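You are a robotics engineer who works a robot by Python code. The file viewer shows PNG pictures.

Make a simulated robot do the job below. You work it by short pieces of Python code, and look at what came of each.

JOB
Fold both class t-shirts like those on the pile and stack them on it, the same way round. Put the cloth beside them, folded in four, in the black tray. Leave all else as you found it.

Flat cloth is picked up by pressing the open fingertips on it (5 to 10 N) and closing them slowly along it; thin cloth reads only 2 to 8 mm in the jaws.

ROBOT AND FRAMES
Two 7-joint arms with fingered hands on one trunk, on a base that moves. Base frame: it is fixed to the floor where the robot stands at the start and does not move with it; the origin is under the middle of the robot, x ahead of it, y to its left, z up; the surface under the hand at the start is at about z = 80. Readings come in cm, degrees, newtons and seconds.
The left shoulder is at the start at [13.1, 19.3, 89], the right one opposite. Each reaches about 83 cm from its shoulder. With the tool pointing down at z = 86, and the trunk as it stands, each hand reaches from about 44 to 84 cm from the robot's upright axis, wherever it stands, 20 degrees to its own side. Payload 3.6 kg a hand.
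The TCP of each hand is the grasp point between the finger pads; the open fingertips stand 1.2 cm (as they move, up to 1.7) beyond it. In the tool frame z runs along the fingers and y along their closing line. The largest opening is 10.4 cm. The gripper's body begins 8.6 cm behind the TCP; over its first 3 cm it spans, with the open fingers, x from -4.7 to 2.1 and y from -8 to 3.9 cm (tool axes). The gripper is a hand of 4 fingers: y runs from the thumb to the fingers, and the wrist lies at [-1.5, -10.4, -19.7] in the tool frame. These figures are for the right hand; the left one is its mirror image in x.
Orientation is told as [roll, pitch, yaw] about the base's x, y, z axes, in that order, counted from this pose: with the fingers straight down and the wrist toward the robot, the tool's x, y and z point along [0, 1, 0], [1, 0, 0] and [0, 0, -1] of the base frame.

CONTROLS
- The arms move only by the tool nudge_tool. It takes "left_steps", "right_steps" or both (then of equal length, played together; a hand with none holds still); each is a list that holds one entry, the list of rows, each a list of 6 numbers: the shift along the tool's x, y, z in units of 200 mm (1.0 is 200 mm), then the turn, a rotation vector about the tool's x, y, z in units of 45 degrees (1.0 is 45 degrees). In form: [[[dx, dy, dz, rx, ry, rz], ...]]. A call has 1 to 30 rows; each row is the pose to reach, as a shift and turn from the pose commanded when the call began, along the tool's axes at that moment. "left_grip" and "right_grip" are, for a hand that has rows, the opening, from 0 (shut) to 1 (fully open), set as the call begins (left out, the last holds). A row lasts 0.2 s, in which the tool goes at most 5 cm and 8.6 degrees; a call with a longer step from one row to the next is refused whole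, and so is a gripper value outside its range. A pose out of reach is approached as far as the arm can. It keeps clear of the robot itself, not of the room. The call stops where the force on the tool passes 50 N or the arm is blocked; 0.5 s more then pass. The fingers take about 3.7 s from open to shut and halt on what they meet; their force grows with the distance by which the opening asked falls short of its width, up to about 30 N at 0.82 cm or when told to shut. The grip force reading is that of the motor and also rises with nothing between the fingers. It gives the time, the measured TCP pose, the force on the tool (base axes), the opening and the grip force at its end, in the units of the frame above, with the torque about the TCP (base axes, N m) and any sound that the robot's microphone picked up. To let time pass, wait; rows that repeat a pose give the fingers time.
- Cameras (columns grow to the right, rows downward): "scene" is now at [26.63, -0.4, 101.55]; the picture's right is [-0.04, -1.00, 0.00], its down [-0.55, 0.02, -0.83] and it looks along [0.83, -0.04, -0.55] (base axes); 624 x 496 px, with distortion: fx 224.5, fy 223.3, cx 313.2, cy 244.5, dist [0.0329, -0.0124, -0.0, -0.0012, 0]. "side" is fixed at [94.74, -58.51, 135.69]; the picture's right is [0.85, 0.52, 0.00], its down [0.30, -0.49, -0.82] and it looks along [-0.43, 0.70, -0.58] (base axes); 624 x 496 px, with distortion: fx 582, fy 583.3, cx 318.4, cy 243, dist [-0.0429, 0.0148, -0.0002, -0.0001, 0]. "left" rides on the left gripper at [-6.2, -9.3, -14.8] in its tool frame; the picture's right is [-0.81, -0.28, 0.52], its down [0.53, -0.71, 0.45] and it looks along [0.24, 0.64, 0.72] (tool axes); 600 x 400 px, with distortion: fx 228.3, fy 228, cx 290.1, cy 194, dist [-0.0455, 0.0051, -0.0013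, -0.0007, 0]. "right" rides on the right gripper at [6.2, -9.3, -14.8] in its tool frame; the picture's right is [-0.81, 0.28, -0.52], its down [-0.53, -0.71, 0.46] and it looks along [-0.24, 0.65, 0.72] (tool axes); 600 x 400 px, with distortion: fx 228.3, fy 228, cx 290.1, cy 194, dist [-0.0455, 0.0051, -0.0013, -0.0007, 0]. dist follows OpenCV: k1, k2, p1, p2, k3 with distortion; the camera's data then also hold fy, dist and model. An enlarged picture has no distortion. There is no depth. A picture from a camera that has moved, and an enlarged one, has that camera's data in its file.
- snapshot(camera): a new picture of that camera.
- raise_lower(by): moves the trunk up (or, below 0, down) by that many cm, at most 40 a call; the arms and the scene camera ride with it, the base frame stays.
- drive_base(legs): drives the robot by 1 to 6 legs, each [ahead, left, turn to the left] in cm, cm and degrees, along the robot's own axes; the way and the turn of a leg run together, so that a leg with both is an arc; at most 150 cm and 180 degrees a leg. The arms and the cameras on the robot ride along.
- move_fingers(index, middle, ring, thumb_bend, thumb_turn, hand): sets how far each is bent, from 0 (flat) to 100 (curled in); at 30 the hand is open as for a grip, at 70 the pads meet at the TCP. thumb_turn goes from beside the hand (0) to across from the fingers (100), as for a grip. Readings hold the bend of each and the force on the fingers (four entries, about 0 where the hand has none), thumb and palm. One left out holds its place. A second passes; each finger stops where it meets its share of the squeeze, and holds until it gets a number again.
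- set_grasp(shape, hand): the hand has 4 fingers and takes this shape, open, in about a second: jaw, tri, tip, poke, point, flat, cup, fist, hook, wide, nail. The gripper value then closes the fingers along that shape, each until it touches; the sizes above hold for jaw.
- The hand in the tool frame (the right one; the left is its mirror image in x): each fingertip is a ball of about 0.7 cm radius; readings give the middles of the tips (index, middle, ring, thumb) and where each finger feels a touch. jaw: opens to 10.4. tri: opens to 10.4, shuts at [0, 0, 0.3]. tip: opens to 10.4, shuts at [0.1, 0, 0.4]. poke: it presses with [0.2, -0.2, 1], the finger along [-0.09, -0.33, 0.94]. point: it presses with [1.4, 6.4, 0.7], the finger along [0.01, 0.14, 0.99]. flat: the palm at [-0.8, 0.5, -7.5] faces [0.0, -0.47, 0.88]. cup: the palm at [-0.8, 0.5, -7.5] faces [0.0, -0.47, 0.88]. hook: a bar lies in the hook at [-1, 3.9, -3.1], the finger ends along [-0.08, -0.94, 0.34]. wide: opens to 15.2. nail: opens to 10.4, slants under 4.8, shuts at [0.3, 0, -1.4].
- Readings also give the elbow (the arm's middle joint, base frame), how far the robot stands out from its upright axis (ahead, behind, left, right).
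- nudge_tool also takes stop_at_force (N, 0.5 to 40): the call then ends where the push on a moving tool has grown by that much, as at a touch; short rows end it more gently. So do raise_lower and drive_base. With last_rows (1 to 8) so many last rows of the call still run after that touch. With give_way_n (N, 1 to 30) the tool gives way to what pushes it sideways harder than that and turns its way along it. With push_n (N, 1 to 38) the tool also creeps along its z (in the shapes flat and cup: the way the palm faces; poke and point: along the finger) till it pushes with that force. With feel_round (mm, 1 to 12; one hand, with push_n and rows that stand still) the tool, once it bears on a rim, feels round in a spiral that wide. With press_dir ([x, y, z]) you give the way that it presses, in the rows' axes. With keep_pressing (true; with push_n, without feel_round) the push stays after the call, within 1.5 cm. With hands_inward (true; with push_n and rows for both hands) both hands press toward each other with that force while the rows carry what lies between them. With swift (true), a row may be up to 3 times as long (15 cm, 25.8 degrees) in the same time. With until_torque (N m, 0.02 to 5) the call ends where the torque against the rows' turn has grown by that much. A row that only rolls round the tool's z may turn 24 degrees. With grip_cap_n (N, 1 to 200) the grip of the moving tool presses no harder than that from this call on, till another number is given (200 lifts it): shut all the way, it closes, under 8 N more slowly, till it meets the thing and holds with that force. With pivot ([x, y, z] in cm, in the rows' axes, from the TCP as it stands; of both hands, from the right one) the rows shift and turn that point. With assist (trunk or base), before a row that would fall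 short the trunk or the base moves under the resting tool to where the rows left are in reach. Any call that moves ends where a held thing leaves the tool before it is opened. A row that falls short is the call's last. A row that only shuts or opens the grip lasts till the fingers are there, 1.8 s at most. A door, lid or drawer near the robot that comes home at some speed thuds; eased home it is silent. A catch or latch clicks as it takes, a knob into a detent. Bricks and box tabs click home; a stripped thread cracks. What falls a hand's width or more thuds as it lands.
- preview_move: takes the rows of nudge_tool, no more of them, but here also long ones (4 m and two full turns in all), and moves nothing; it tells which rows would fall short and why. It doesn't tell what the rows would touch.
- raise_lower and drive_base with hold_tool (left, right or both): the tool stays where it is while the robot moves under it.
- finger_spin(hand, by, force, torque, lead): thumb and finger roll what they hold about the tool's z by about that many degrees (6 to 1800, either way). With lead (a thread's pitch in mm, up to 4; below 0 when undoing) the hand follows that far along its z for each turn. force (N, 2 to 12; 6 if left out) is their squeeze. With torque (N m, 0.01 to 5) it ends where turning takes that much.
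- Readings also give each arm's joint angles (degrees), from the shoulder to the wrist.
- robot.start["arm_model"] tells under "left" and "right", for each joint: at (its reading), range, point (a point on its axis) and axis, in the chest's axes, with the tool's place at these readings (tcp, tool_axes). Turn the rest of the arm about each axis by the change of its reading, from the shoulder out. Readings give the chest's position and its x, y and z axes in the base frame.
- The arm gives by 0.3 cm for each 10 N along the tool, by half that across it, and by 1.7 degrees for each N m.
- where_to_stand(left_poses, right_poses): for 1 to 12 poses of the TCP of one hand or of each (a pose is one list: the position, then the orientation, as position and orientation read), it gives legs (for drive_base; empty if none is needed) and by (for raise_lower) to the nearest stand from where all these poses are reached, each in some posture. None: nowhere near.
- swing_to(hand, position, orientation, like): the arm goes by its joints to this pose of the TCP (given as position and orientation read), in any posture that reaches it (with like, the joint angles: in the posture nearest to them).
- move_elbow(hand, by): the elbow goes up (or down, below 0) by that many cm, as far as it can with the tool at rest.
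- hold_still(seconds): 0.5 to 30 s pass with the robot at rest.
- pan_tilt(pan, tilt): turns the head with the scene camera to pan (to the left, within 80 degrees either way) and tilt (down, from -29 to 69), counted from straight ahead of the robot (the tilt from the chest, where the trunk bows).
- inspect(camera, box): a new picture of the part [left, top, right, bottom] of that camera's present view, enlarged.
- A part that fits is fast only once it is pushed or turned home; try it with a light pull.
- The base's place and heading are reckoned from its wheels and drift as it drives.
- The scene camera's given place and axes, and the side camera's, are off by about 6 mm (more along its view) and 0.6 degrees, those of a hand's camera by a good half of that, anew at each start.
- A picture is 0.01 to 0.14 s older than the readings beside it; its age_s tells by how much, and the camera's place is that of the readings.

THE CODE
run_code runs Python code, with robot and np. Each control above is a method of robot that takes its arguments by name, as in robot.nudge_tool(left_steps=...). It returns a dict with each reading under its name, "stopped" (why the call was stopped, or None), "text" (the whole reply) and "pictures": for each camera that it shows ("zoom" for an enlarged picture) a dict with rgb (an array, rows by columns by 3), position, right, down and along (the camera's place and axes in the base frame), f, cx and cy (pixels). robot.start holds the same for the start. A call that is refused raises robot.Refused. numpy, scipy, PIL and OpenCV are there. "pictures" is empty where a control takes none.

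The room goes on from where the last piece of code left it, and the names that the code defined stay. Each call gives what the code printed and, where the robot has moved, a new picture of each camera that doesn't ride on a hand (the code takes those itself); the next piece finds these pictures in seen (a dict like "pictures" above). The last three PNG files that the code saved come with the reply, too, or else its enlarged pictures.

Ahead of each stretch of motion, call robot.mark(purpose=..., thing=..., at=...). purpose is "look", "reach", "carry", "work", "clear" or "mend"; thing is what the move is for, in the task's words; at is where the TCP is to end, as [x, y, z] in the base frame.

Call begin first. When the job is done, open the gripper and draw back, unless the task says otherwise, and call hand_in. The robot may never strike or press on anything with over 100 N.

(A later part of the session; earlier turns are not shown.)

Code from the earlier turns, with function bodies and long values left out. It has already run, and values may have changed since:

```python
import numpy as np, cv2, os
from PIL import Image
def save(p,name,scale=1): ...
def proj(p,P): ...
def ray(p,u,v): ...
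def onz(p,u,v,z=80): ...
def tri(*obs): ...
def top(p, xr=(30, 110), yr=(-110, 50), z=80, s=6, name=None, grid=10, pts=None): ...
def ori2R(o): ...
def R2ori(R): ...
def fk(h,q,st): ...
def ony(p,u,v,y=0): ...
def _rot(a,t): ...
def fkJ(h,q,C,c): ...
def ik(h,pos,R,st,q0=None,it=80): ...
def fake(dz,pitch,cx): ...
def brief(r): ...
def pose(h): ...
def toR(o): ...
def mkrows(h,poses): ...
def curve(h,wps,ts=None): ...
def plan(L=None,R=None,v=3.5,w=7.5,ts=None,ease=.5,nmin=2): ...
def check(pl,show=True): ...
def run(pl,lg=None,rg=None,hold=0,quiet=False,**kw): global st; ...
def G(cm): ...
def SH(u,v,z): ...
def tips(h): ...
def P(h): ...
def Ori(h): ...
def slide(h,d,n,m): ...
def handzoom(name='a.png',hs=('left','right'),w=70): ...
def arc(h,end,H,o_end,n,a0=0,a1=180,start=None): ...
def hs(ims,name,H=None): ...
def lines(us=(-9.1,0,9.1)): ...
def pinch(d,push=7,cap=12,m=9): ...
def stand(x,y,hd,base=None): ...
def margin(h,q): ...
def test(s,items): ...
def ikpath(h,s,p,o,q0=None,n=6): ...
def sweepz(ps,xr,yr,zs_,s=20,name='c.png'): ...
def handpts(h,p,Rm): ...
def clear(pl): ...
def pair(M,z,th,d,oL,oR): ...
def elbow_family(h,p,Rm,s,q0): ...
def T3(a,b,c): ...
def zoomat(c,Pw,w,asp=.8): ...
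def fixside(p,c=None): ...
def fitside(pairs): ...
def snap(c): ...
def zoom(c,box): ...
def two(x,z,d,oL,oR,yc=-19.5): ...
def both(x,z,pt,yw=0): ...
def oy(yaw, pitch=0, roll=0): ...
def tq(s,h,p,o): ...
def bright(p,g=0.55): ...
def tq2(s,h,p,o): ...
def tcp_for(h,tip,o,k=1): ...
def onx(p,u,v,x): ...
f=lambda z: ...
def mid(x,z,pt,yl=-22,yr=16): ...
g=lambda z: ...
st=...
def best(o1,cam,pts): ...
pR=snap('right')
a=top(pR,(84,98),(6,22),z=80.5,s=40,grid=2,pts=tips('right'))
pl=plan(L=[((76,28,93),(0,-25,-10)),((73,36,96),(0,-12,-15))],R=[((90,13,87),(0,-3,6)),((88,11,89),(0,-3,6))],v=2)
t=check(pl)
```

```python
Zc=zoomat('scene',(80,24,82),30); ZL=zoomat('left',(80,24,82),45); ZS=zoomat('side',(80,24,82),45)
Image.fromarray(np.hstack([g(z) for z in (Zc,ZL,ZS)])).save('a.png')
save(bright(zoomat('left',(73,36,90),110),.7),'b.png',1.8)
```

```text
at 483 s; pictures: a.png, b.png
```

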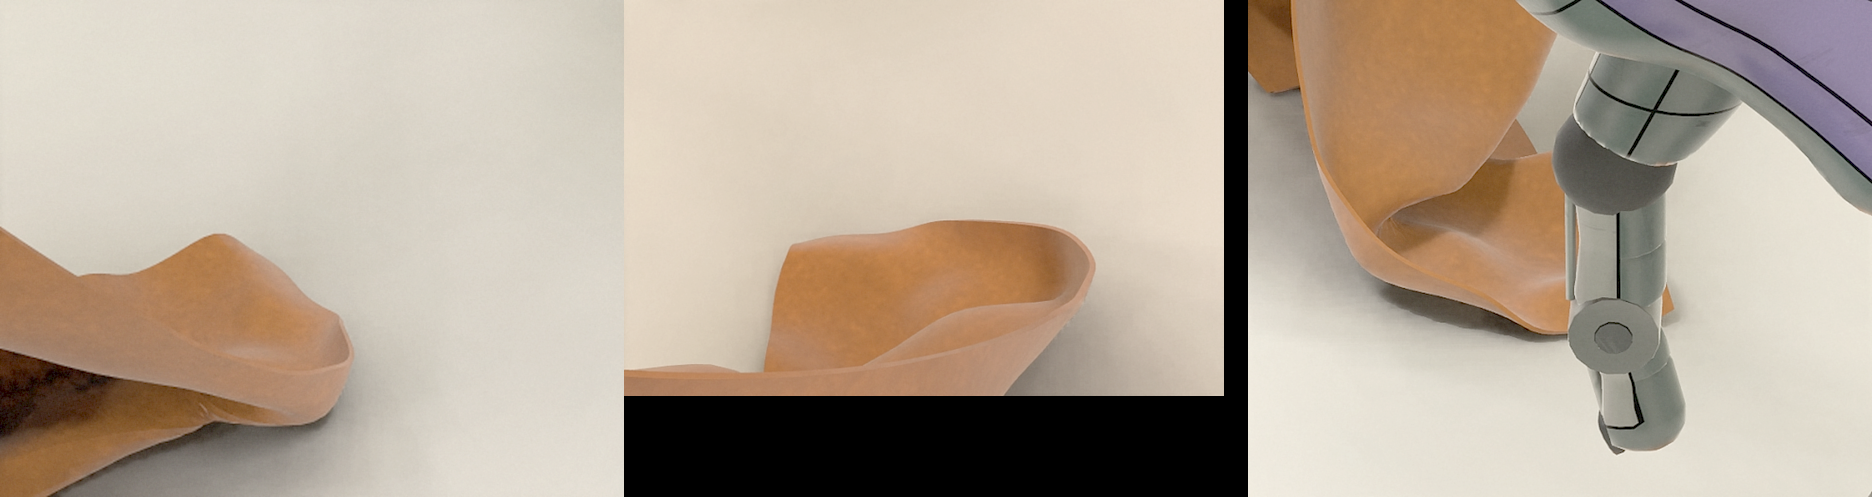

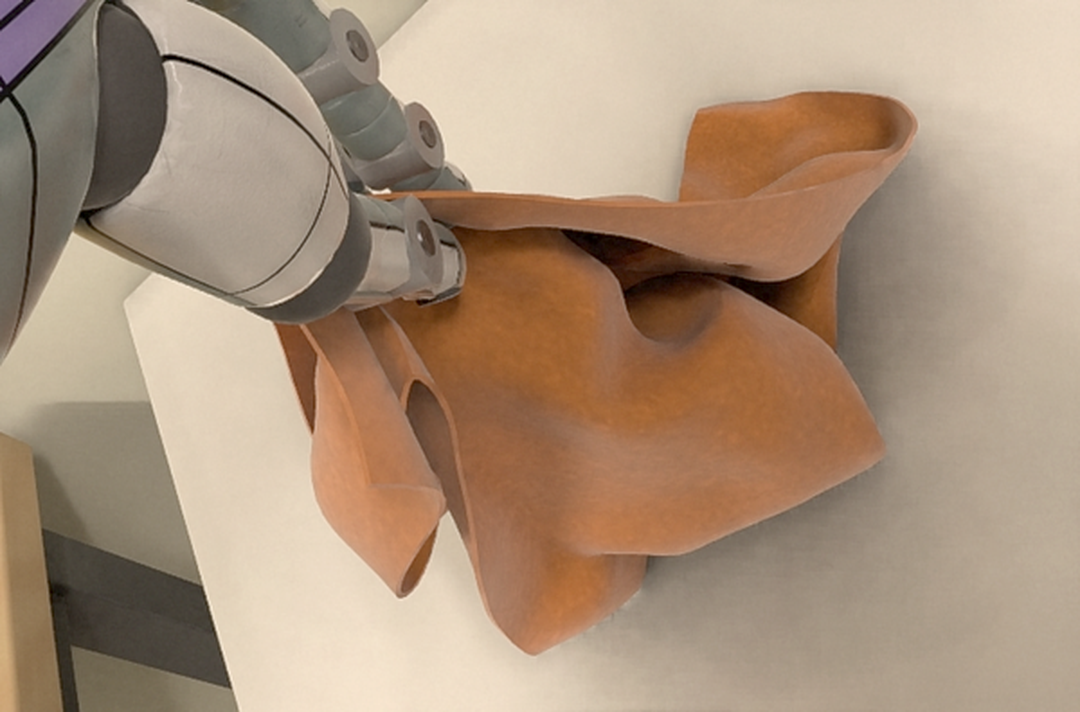

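```python
print(tri((Zc,222,234),(ZL,169,245)), tri((Zc,222,234),(ZL,316,222)), tri((Zc,340,317),(ZL,440,230)),tri((Zc,340,317),(ZL,316,222)))
print('side corner',onz(ZS,425+27,310-17,80.3), tri((ZS,425+27,310-17),(ZL,316,222)), tri((ZS,425+27,310-17),(ZL,169,245)),tri((ZS,425+27,310-17),(Zc,222,234)))
print(onz(ZL,169,245,80.3),onz(ZL,316,222,80.3))
```

```text
(array([82.56, 26.79, 80.73]), [0.16, 0.16]) (array([77.  , 25.23, 84.78]), [0.1, 0.1]) (array([76.34, 22.95, 82.92]), [0.24, 0.24]) (array([80.49, 23.66, 80.01]), [0.11, 0.11])
side corner [82.88672285 26.49279989 80.3       ] (array([81.87, 24.23, 80.69]), [1.58, 1.58]) (array([82.95, 26.57, 80.33]), [0.1, 0.1]) (array([82.89, 26.93, 80.17]), [0.15, 0.15])
[83.08938999 26.59496872 80.3       ] [80.38523178 23.67881958 80.3       ]
at 483 s; pictures: none, as the robot has not moved
```

```python
robot.mark(purpose='reach',thing='cloth',at=[77,27,87])
pl=plan(L=[((68,40,92),(0,-8,-25)),((64,42,89),(0,-6,-30))],R=[((83,18,89),(0,-3,16)),((78.5,25.5,87.5),(0,-3,25))],v=2); t=check(pl); clear(pl)
if t.startswith('every'):
    run(pl); print(st['stands out'])
    pR=snap('right'); a=top(pR,(66,88),(16,40),z=80.3,s=28,grid=2,pts=tips('right'))
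    hs([a,bright(pR,.75)],'b.png',H=616)
    hs([bright(zoomat('scene',(72,33,83),60),.75),bright(zoomat('side',(74,32,83),70),.75)],'a.png',H=620)
```

```text
left 11 rows; ik err 0.05 elbow min z 102.4 q [135.  88. -86. 124.  92. -57.   7.]
right 11 rows; ik err 0.04 elbow min z 101.9 q [ 127.    9.  -80.   81. -122.   73. -129.]
every row is in reach
left fingertips at the last pose, as now bent (base frame): [[64.0, 41.1, 88.6], [65.0, 42.7, 88.5], [65.4, 44.3, 88.8], [63.3, 42.4, 88.5]]
right fingertips at the last pose, as now bent (base frame): [[80.5, 27.1, 87.2], [81.2, 25.5, 87.2], [81.9, 24.1, 87.5], [76.2, 24.4, 87.0]]
arm-arm clearance 10.9 (10, 2, 6)
{'clock': 485.9, 'stopped': None, 'robot x, y, heading': [16.05, 12.75, 1.3], 'chest position': [24.54, 13.22, 102.8]}
left pos [64.09, 42.03, 88.94] ori [0.0, -5.8, -30.0] F [0.1, 0.2, 0.1] open 0.0 gf 12.2 ff [0.0, 0.0, 0.1, 0.0, 0.0, 0.0] elb [29.4, 63.6, 102.3]
right pos [78.49, 25.53, 87.4] ori [-0.5, -3.2, 24.9] F [0.0, 0.2, 0.1] open 3.48 gf 0.0 ff [0.1, 0.0, 0.0, 0.0, 0.0, 0.0] elb [57.9, -7.1, 102.0]
[69.0, 29.0, 57.0, 28.0]
at 487 s; pictures: scene, side, b.png, a.png
```

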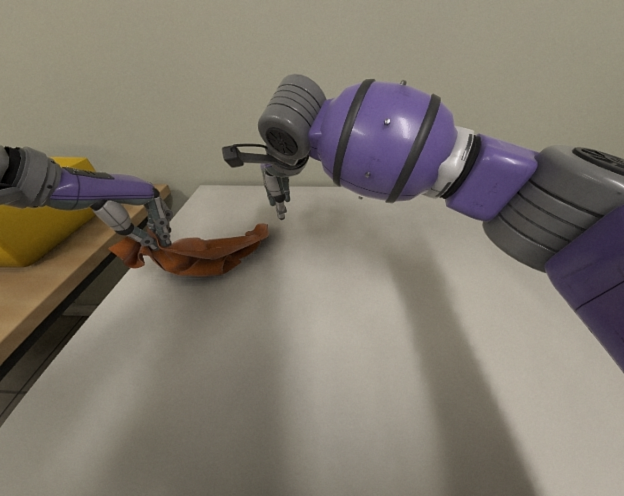

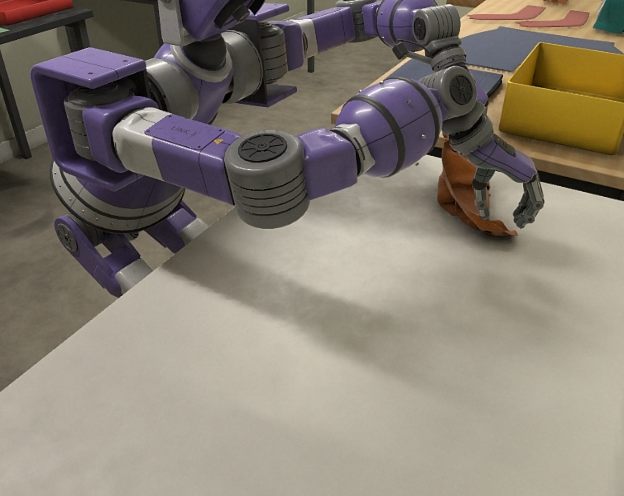

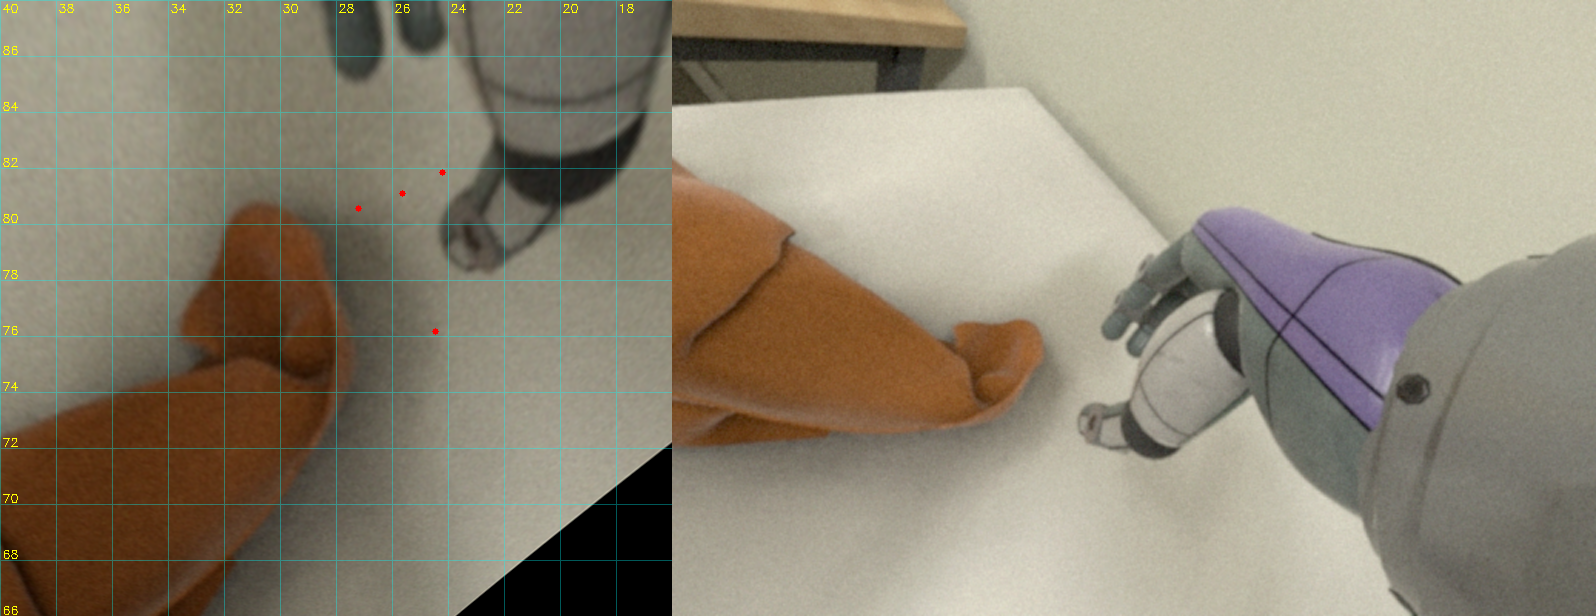

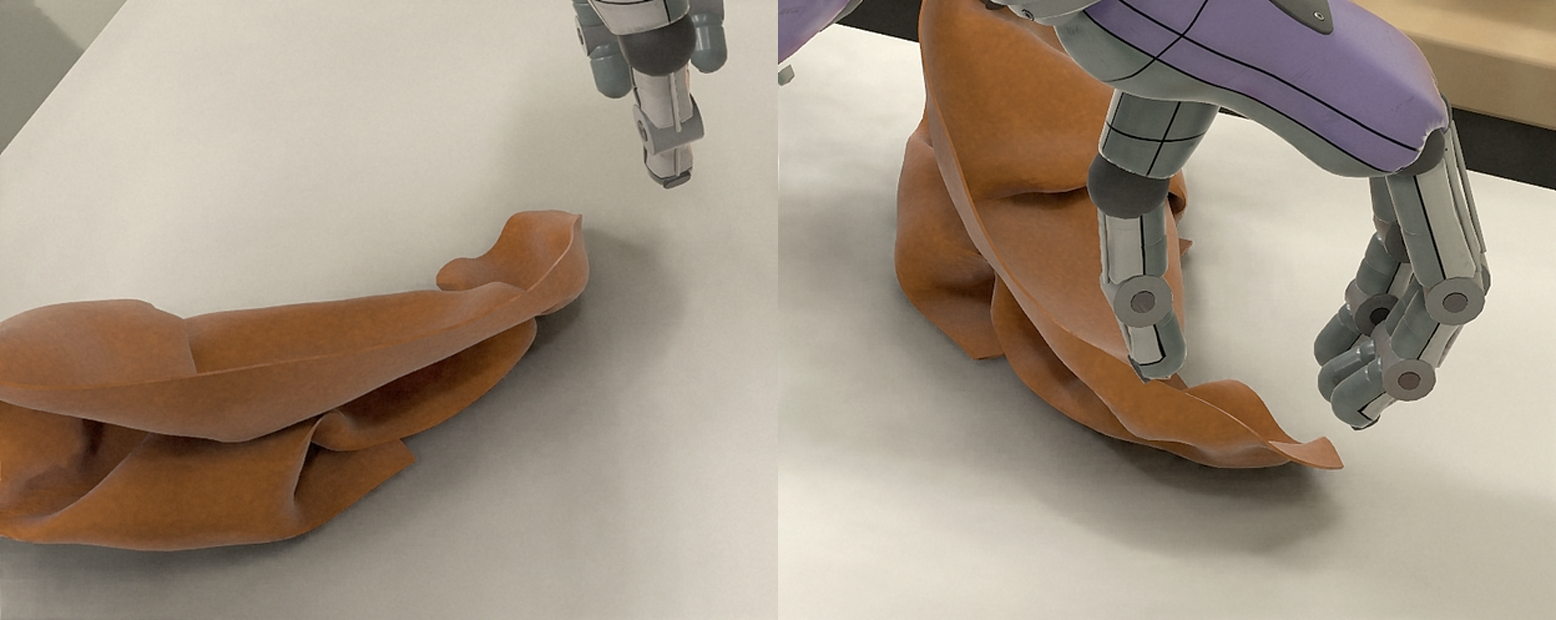

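```python
Zc=zoomat('scene',(77,29.5,82.5),18); ZR=zoomat('right',(77.5,29.5,82.5),45); ZS=zoomat('side',(77.5,29.5,82.5),28); ZL=zoomat('left',(77,29.5,82.5),30)
Image.fromarray(np.vstack([np.hstack([g(z) for z in (Zc,ZR)]),np.hstack([g(z) for z in (ZS,ZL)])])).save('a.png')
print(proj(ZS,tips('right')).round())
```

```text
[[532. 116.]
 [537. 182.]
 [567. 225.]
 [169. 129.]]
at 490 s; pictures: a.png
```

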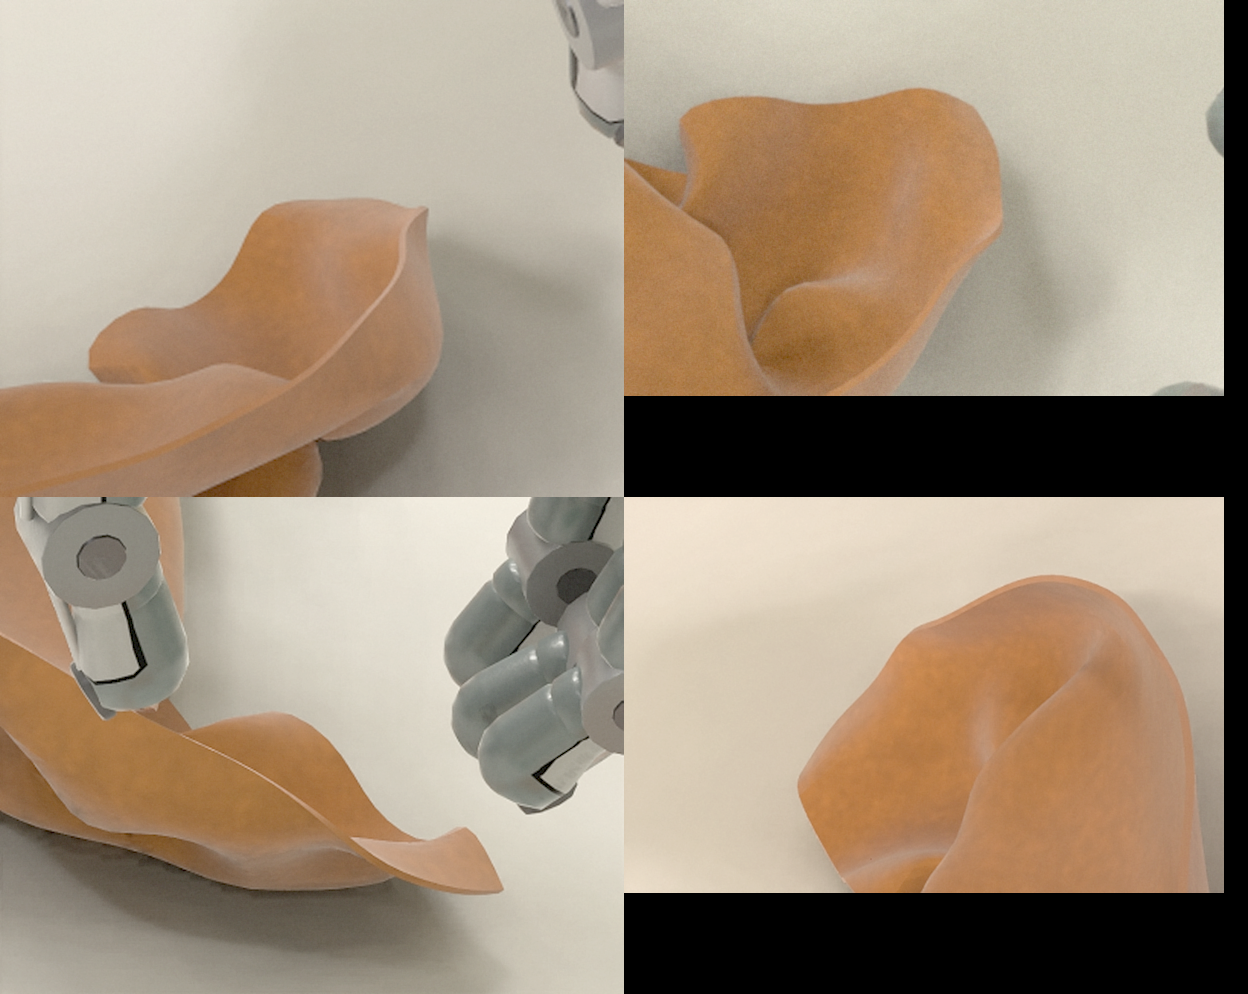

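```python
ox,oy=36,-30
S={'tip':(503+ox,393+oy),'s2':(465+ox,331+oy),'s3':(285+ox,215+oy),'s4':(352+ox,341+oy)}
C_={'c1':(428,209),'c2':(265,205),'c3':(90,355),'c4':(405,240),'c5':(350,200)}
for a,s_ in S.items():
    for b,c_ in C_.items():
        X,e=tri((ZS,*s_),(Zc,*c_))
        if e[0]<.3: print(a,b,X,e,'R',proj(ZR,X).round()+[624,0],'L',proj(ZL,X).round()+[624,497])
for b,c_ in C_.items():
    for a,r_ in {'r1':(296,88),'r2':(59,120),'r3':(378,225),'r4':(130,98),'r5':(365,125)}.items():
        X,e=tri((ZR,*r_),(Zc,*c_))
        if e[0]<.25: print(a,b,X,e,'S',proj(ZS,X).round()+[-ox,497-oy],'L',proj(ZL,X).round()+[624,497])
```

```text
tip c2 [80.75 31.76 80.43] [0.07, 0.07] R [949.  71.] L [790. 821.]
tip c3 [80.07 35.17 77.93] [0.25, 0.25] R [785.  15.] L [ 777. 1031.]
tip c5 [80.82 30.46 80.91] [0.24, 0.24] R [1000.  110.] L [814. 756.]
s2 c2 [79.95 31.5  81.26] [0.12, 0.12] R [941.  80.] L [801. 793.]
s3 c2 [77.24 30.32 83.21] [0.01, 0.01] R [903. 153.] L [876. 703.]
s3 c3 [76.48 33.38 81.03] [0.29, 0.29] R [721.  88.] L [865. 917.]
s3 c5 [77.34 29.15 83.62] [0.28, 0.28] R [960. 196.] L [899. 637.]
s4 c1 [78.85 28.49 82.3 ] [0.22, 0.22] R [1018.  211.] L [901. 648.]
s4 c3 [78.01 33.99 79.25] [0.16, 0.16] R [750.  71.] L [842. 977.]
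s4 c5 [78.83 29.55 82.03] [0.15, 0.15] R [975. 171.] L [876. 700.]
r3 c1 [78.48 28.37 82.3 ] [0.1, 0.1] S [315. 846.] L [917. 646.]
r1 c2 [79.4  31.39 81.49] [0.15, 0.15] S [425. 815.] L [816. 787.]
r2 c3 [75.41 32.88 81.61] [0.13, 0.13] S [203. 690.] L [904. 890.]
r4 c3 [77.2  33.4  80.16] [0.21, 0.21] S [308. 785.] L [863. 936.]
r3 c4 [78.72 28.64 81.65] [0.16, 0.16] S [329. 878.] L [917. 678.]
r5 c5 [80.41 30.27 80.94] [0.05, 0.05] S [462. 899.] L [831. 751.]
at 490 s; pictures: none, as the robot has not moved
```

```python
robot.mark(purpose='reach',thing='cloth',at=[77.8,28.8,81.7])
pl=plan(R=[((77.8,28.5,85.5),(0,-1,55)),((77.8,28.8,81.7),(0,-1,56))],v=1.5); t=check(pl); clear(pl)
if t.startswith('every'):
    run(pl,rg=G(4.0),quiet=True)
    pinch({'right':1.0},m=11)
    hs([bright(zoom('right',[190,170,350,310]),.7),bright(zoomat('side',(78,29,82),45),.7)],'a.png',H=620)
```

```text
right 10 rows; ik err 0.05 elbow min z 98.2 q [ 120.    5.  -79.   69. -106.   60. -171.]
every row is in reach
right fingertips at the last pose, as now bent (base frame): [[78.7, 31.2, 81.4], [80.1, 30.1, 81.4], [81.4, 29.3, 81.7], [76.3, 26.6, 81.4]]
arm-arm clearance 10.8 (0, 2, 6)
right down [77.83 28.75 81.26] [0.3, -0.2, 6.4] [[78.8, 31.4, 81.0], [80.3, 30.4, 80.9], [81.7, 29.5, 81.2], [76.2, 26.5, 80.9]]
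{'clock': 496.4, 'stopped': None, 'robot x, y, heading': [16.05, 12.75, 1.3], 'chest position': [24.5, 13.2, 102.8]}
left pos [64.05, 42.02, 88.99] ori [0.0, -5.8, -29.9] F [0.3, 0.3, 0.0] open 0.0 gf 12.0 ff [0.0, 0.1, 0.0, 0.1, 0.0, 0.0] elb [29.4, 63.6, 102.3]
right pos [78.26, 29.67, 81.34] ori [0.4, -1.2, 56.0] F [-1.0, 0.4, 6.9] open 0.0 gf 12.4 ff [0.1, 0.1, 0.0, 0.1, 4.7, 0.0] elb [57.7, -4.2, 98.0]
right [[0.56, 0.19, 0.38], [-1.02, 0.01, 0.44], [-2.78, 0.08, 0.03], [-0.14, -1.11, 0.43]]
at 497 s; pictures: scene, side, a.png
```

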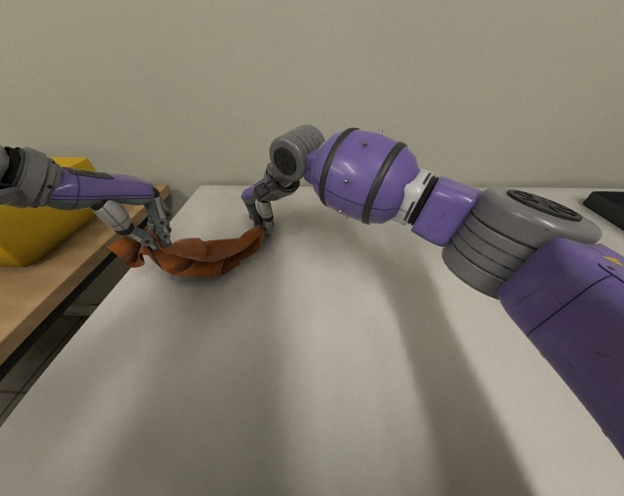

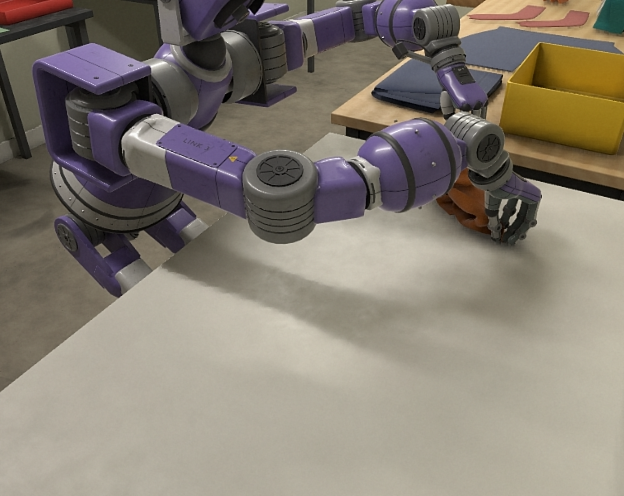

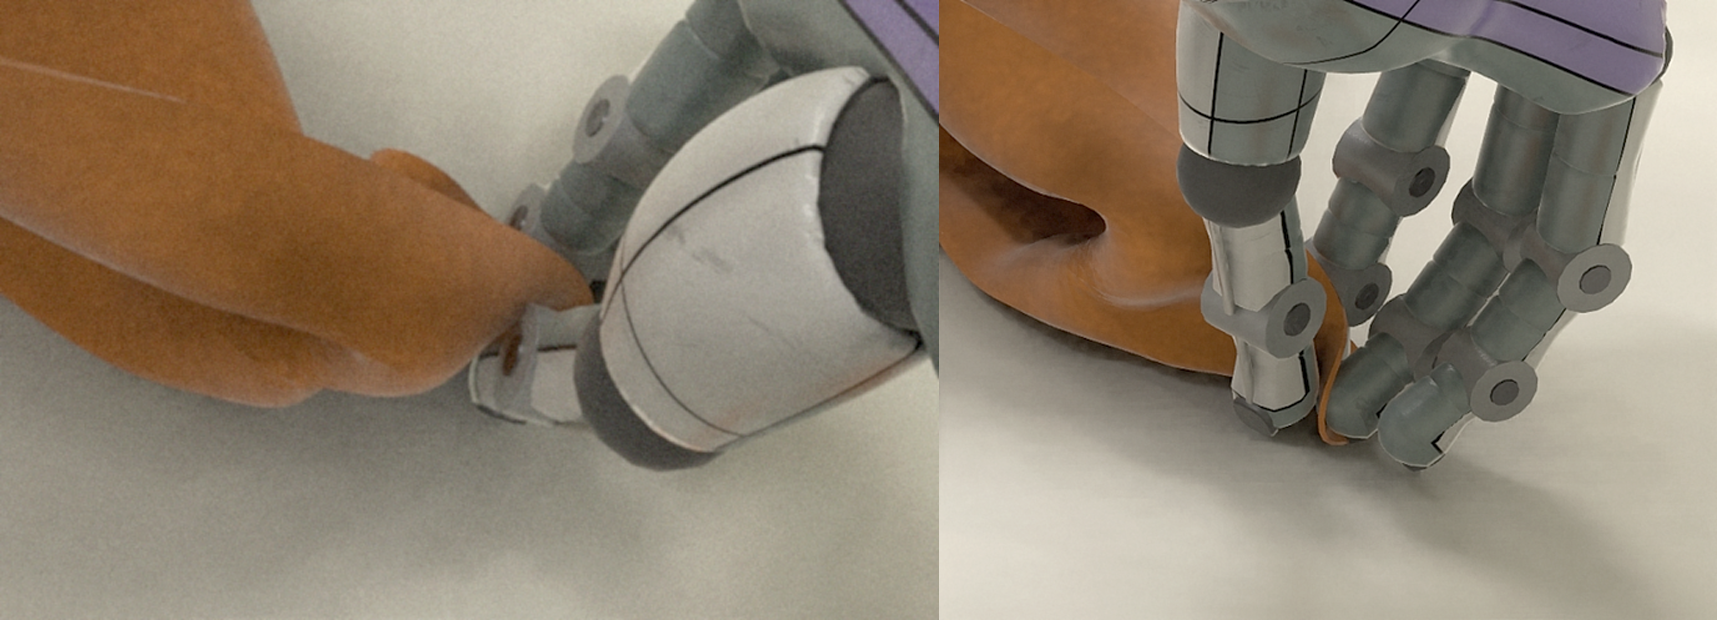

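```python
WL=[((67,37,93),(-10,-6,-22)),((71,27,96),(-35,-5,-12)),((73,17,99),(-58,0,-5))]
WR=[((77,22,93),(0,-8,35)),((74,12,109),(0,-18,12)),((73,8,120),(0,-28,3))]
pl=plan(L=WL,R=WR,v=3,ts=[0,.33,.66,1]) if False else plan(L=WL,R=WR,v=3)
t=check(pl); clear(pl)
print([round(float(np.linalg.norm(a[0]-b[0])),1) for a,b in zip(pl['left'],pl['right'])])
```

```text
left 19 rows; ik err 0.04 elbow min z 102.5 q [130.  55. -82. 110.  94. -35.  72.]
right 19 rows; ik err 0.05 elbow min z 98.5 q [ 157.   29.  -66.   99. -119.   97. -119.]
every row is in reach
left fingertips at the last pose, as now bent (base frame): [[73.2, 16.2, 99.5], [73.3, 17.1, 97.9], [73.1, 18.3, 96.7], [72.1, 16.7, 98.8]]
right fingertips at the last pose, as now bent (base frame): [[73.4, 8.7, 119.4], [73.3, 7.1, 119.3], [73.2, 5.2, 119.7], [72.3, 7.9, 118.8]]
arm-arm clearance 11.2 (4, 1, 2)
[19.9, 19.4, 18.8, 18.1, 17.4, 16.7, 16.0, 15.5, 15.3, 15.3, 15.7, 16.3, 17.1, 18.1, 19.1, 20.1, 21.1, 22.1, 22.8]
at 499 s; pictures: scene, side
```

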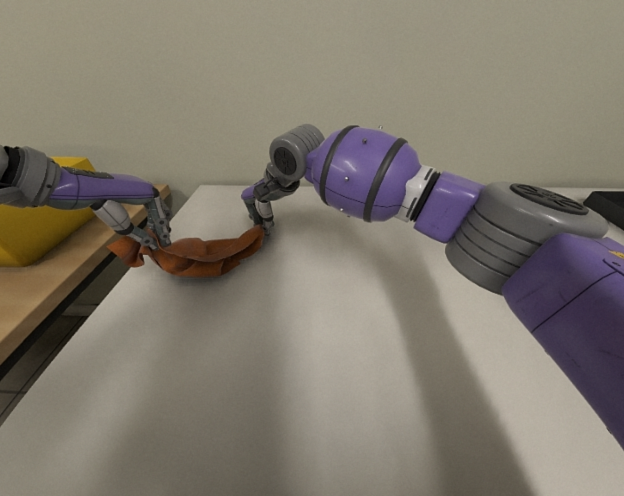

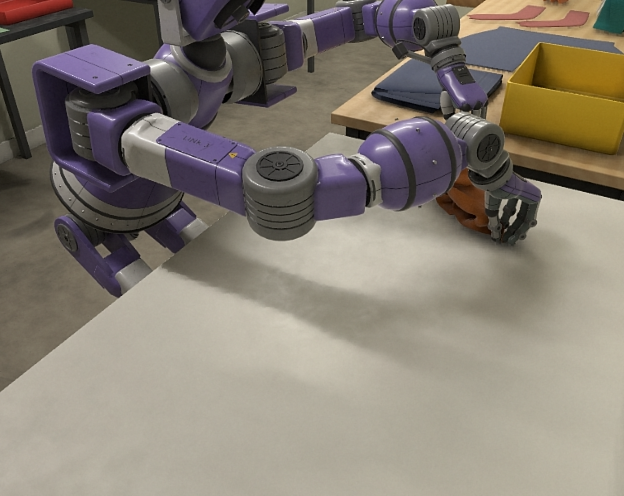

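```python
robot.mark(purpose='work',thing='cloth',at=[73,8,120])
run(pl); print(st['left_fingertips'],st['right_fingertips'])
hs([bright(zoomat('scene',(73,12,106),140),.75),bright(snap('side'),.75)],'a.png',H=700)
hs([bright(snap('left'),.8),bright(snap('right'),.8)],'b.png',H=560)
```

```text
{'clock': 503.6, 'stopped': None, 'robot x, y, heading': [16.05, 12.75, 1.3], 'chest position': [24.55, 13.2, 102.83]}
left pos [72.96, 16.98, 99.04] ori [-58.0, -0.3, -5.1] F [0.4, 1.1, -0.9] open 0.0 gf 12.5 ff [0.1, 0.1, 0.0, 0.0, 0.1, 0.0] elb [45.3, 56.9, 103.5]
right pos [73.06, 8.04, 119.67] ori [-0.3, -27.9, 3.3] F [-0.2, -0.2, -0.3] open 0.0 gf 12.0 ff [0.0, 0.0, 0.0, 0.0, 0.0, 0.0] elb [50.7, -18.8, 117.1]
[[-0.8, 0.27, 0.45], [1.1, 0.5, 0.48], [2.65, -0.04, 0.12], [0.04, -0.78, 0.49]] [[0.56, 0.19, 0.38], [-1.02, 0.01, 0.44], [-2.78, 0.08, 0.03], [-0.14, -1.11, 0.43]]
at 505 s; pictures: scene, side, a.png, b.png
```

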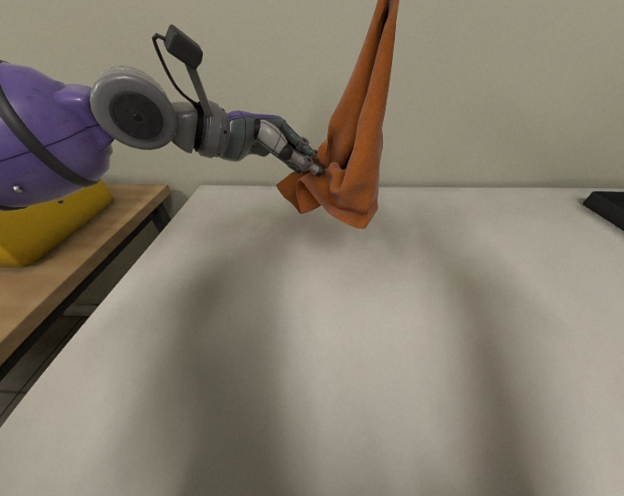

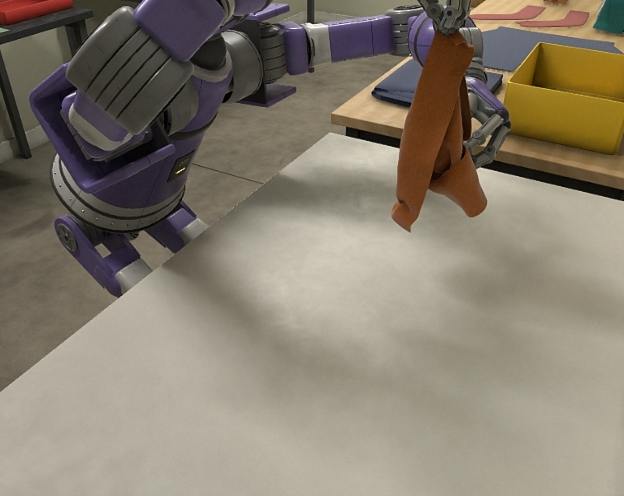

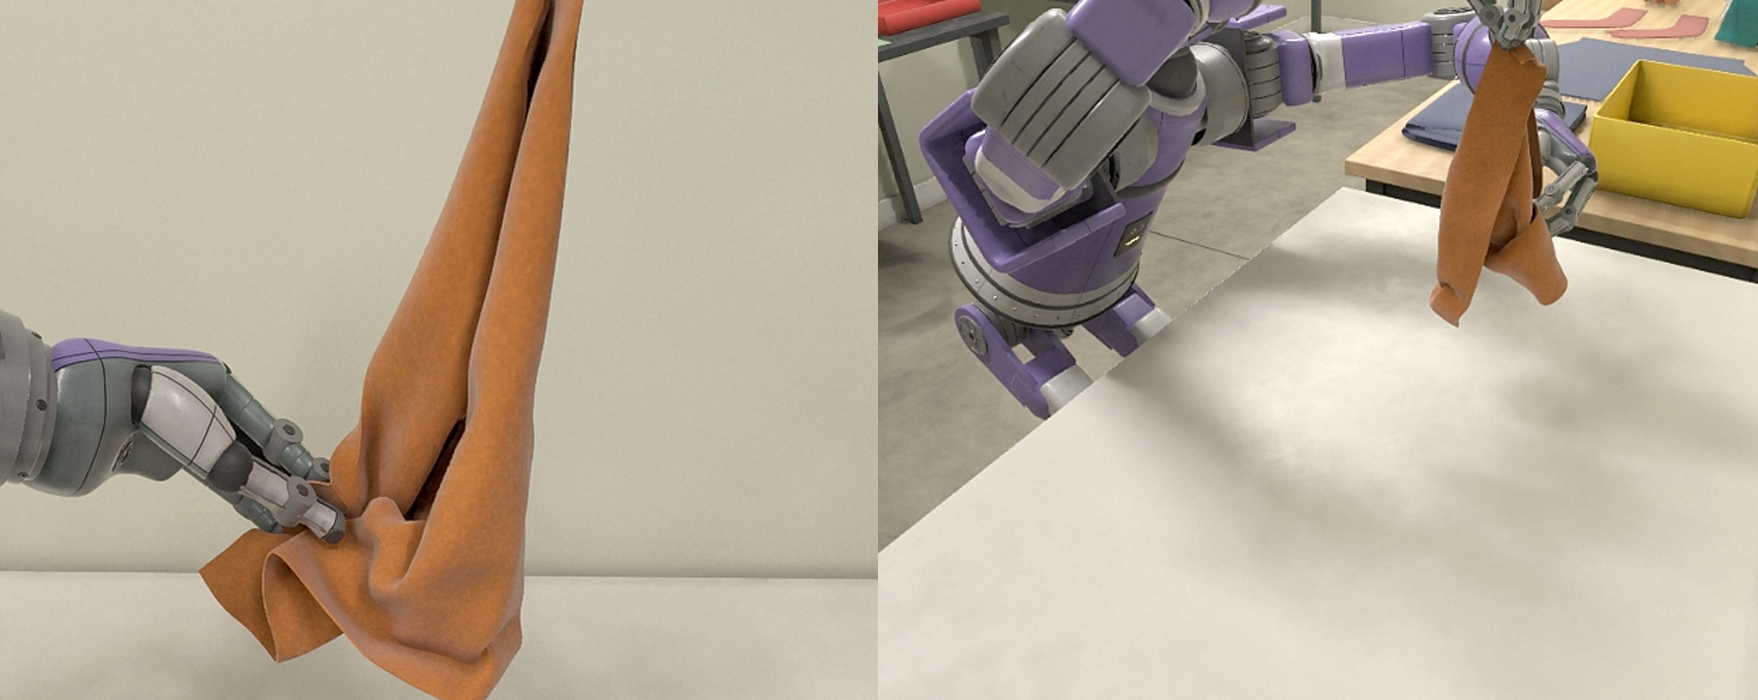

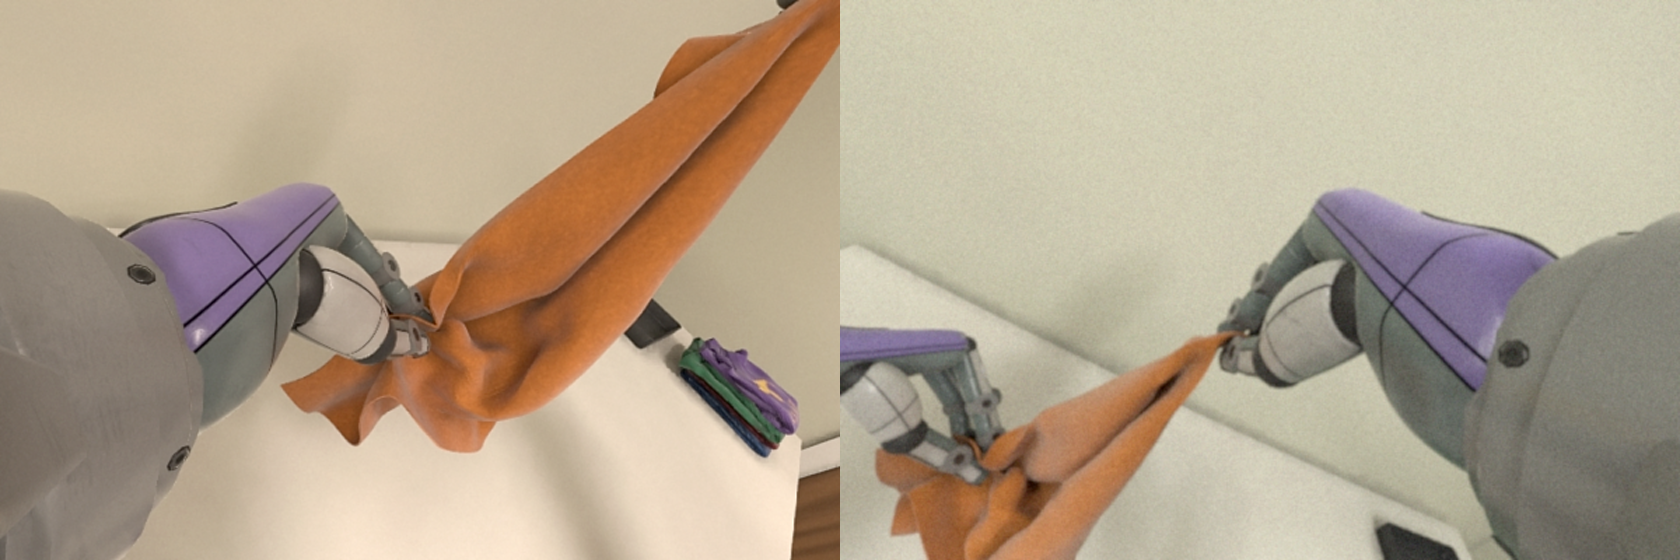

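```python
robot.mark(purpose='clear',thing='cloth',at=[73,22,99])
run({'left':[pose('left')]*4},lg=G(5),quiet=True)
run(plan(L=[((73,22,99.5),(-58,0,-5))],v=1.5),hold=3)
hs([bright(zoomat('scene',(73,10,100),150),.75),bright(zoomat('side',(73,8,100),170),.75)],'a.png',H=700)
hs([bright(snap('left'),.8),bright(snap('right'),.8)],'b.png',H=560)
```

```text
{'clock': 508.2, 'stopped': None, 'robot x, y, heading': [16.05, 12.75, 1.3], 'chest position': [24.55, 13.21, 102.81]}
left pos [73.05, 22.02, 99.49] ori [-58.1, 0.1, -5.0] F [0.5, 1.0, -1.1] open 4.95 gf 0.1 ff [0.0, 0.0, 0.0, 0.1, 0.0, 0.0] elb [42.6, 58.9, 103.1]
right pos [73.06, 8.04, 119.69] ori [-0.3, -27.9, 3.3] F [-0.2, -0.3, 0.1] open 0.0 gf 12.3 ff [0.0, 0.0, 0.0, 0.0, 0.1, 0.0] elb [50.6, -18.8, 117.1]
at 509 s; pictures: scene, side, a.png, b.png
```

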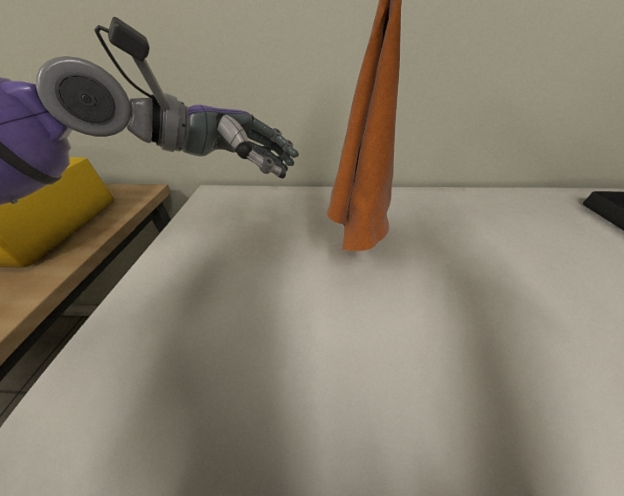

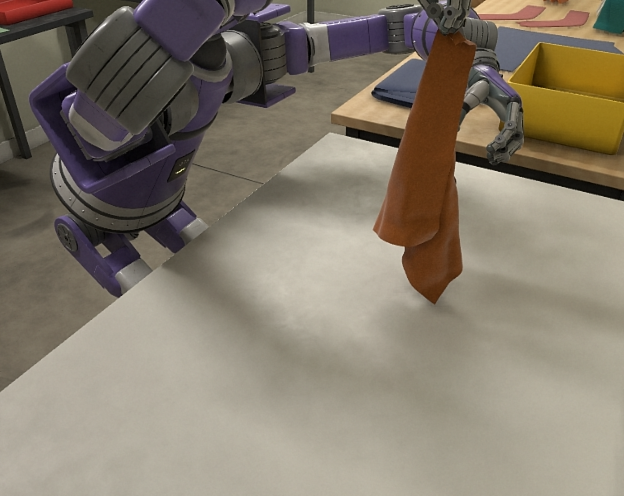

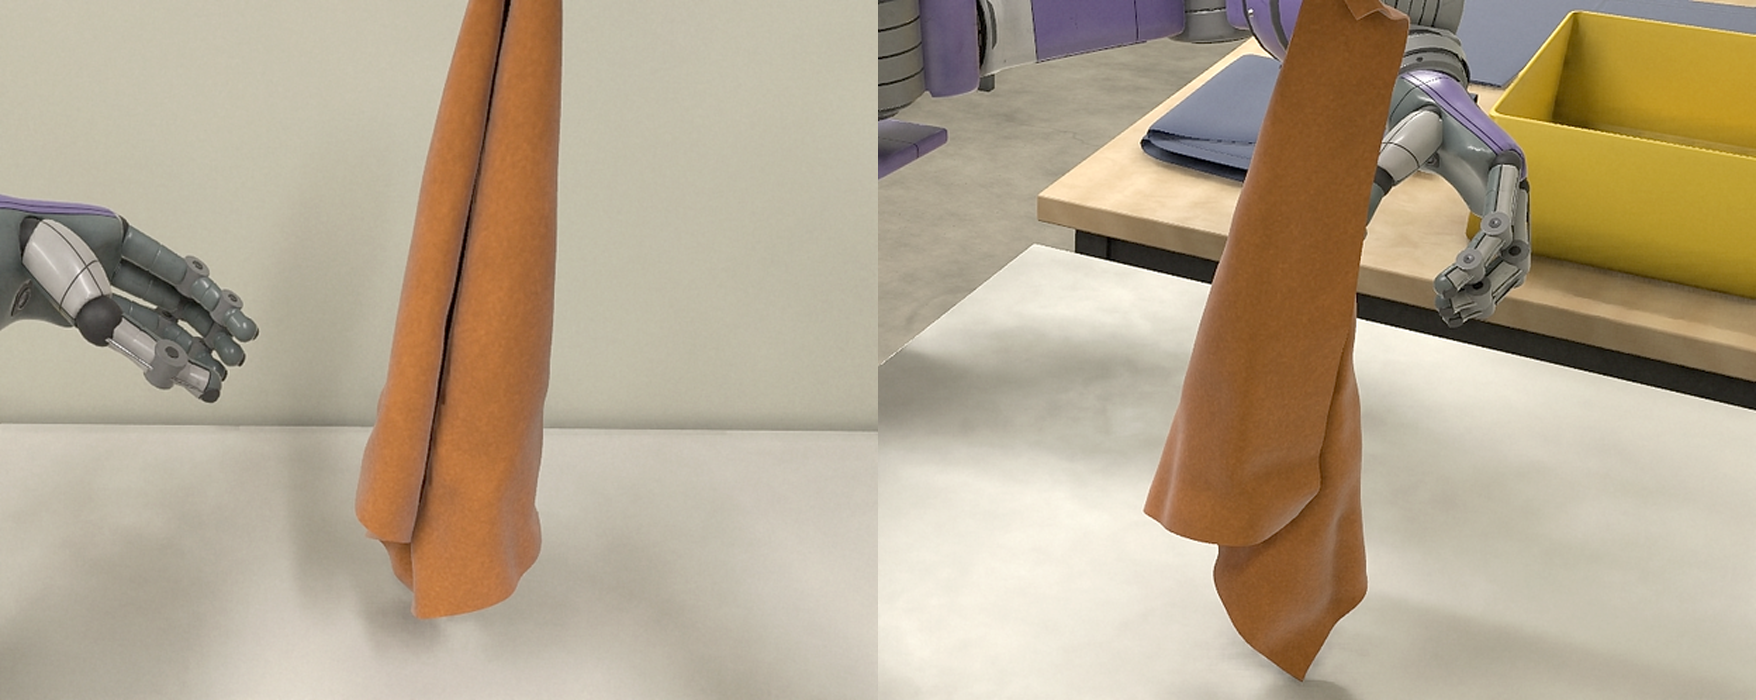

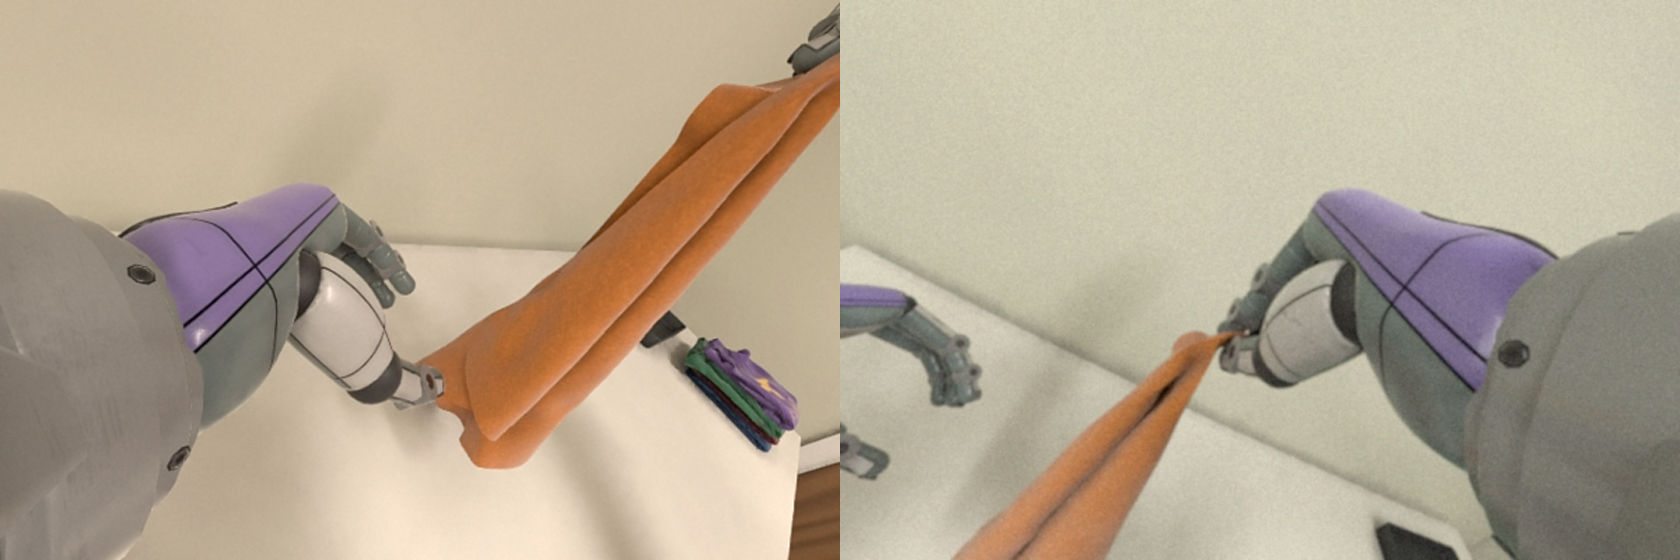

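```python
Zc=zoomat('scene',(72,9,90),48); ZS=zoomat('side',(73,9,90),75); ZL=zoomat('left',(72,9,91),75); ZR=zoomat('right',(72,9,91),70)
Image.fromarray(np.vstack([np.hstack([g(z) for z in (Zc,ZS)]),np.hstack([g(z) for z in (ZL,ZR)])])).save('a.png')
save(g(zoomat('side',(74,8,116),50)),'b.png',1.4)
```

```text
at 509 s; pictures: a.png, b.png
```

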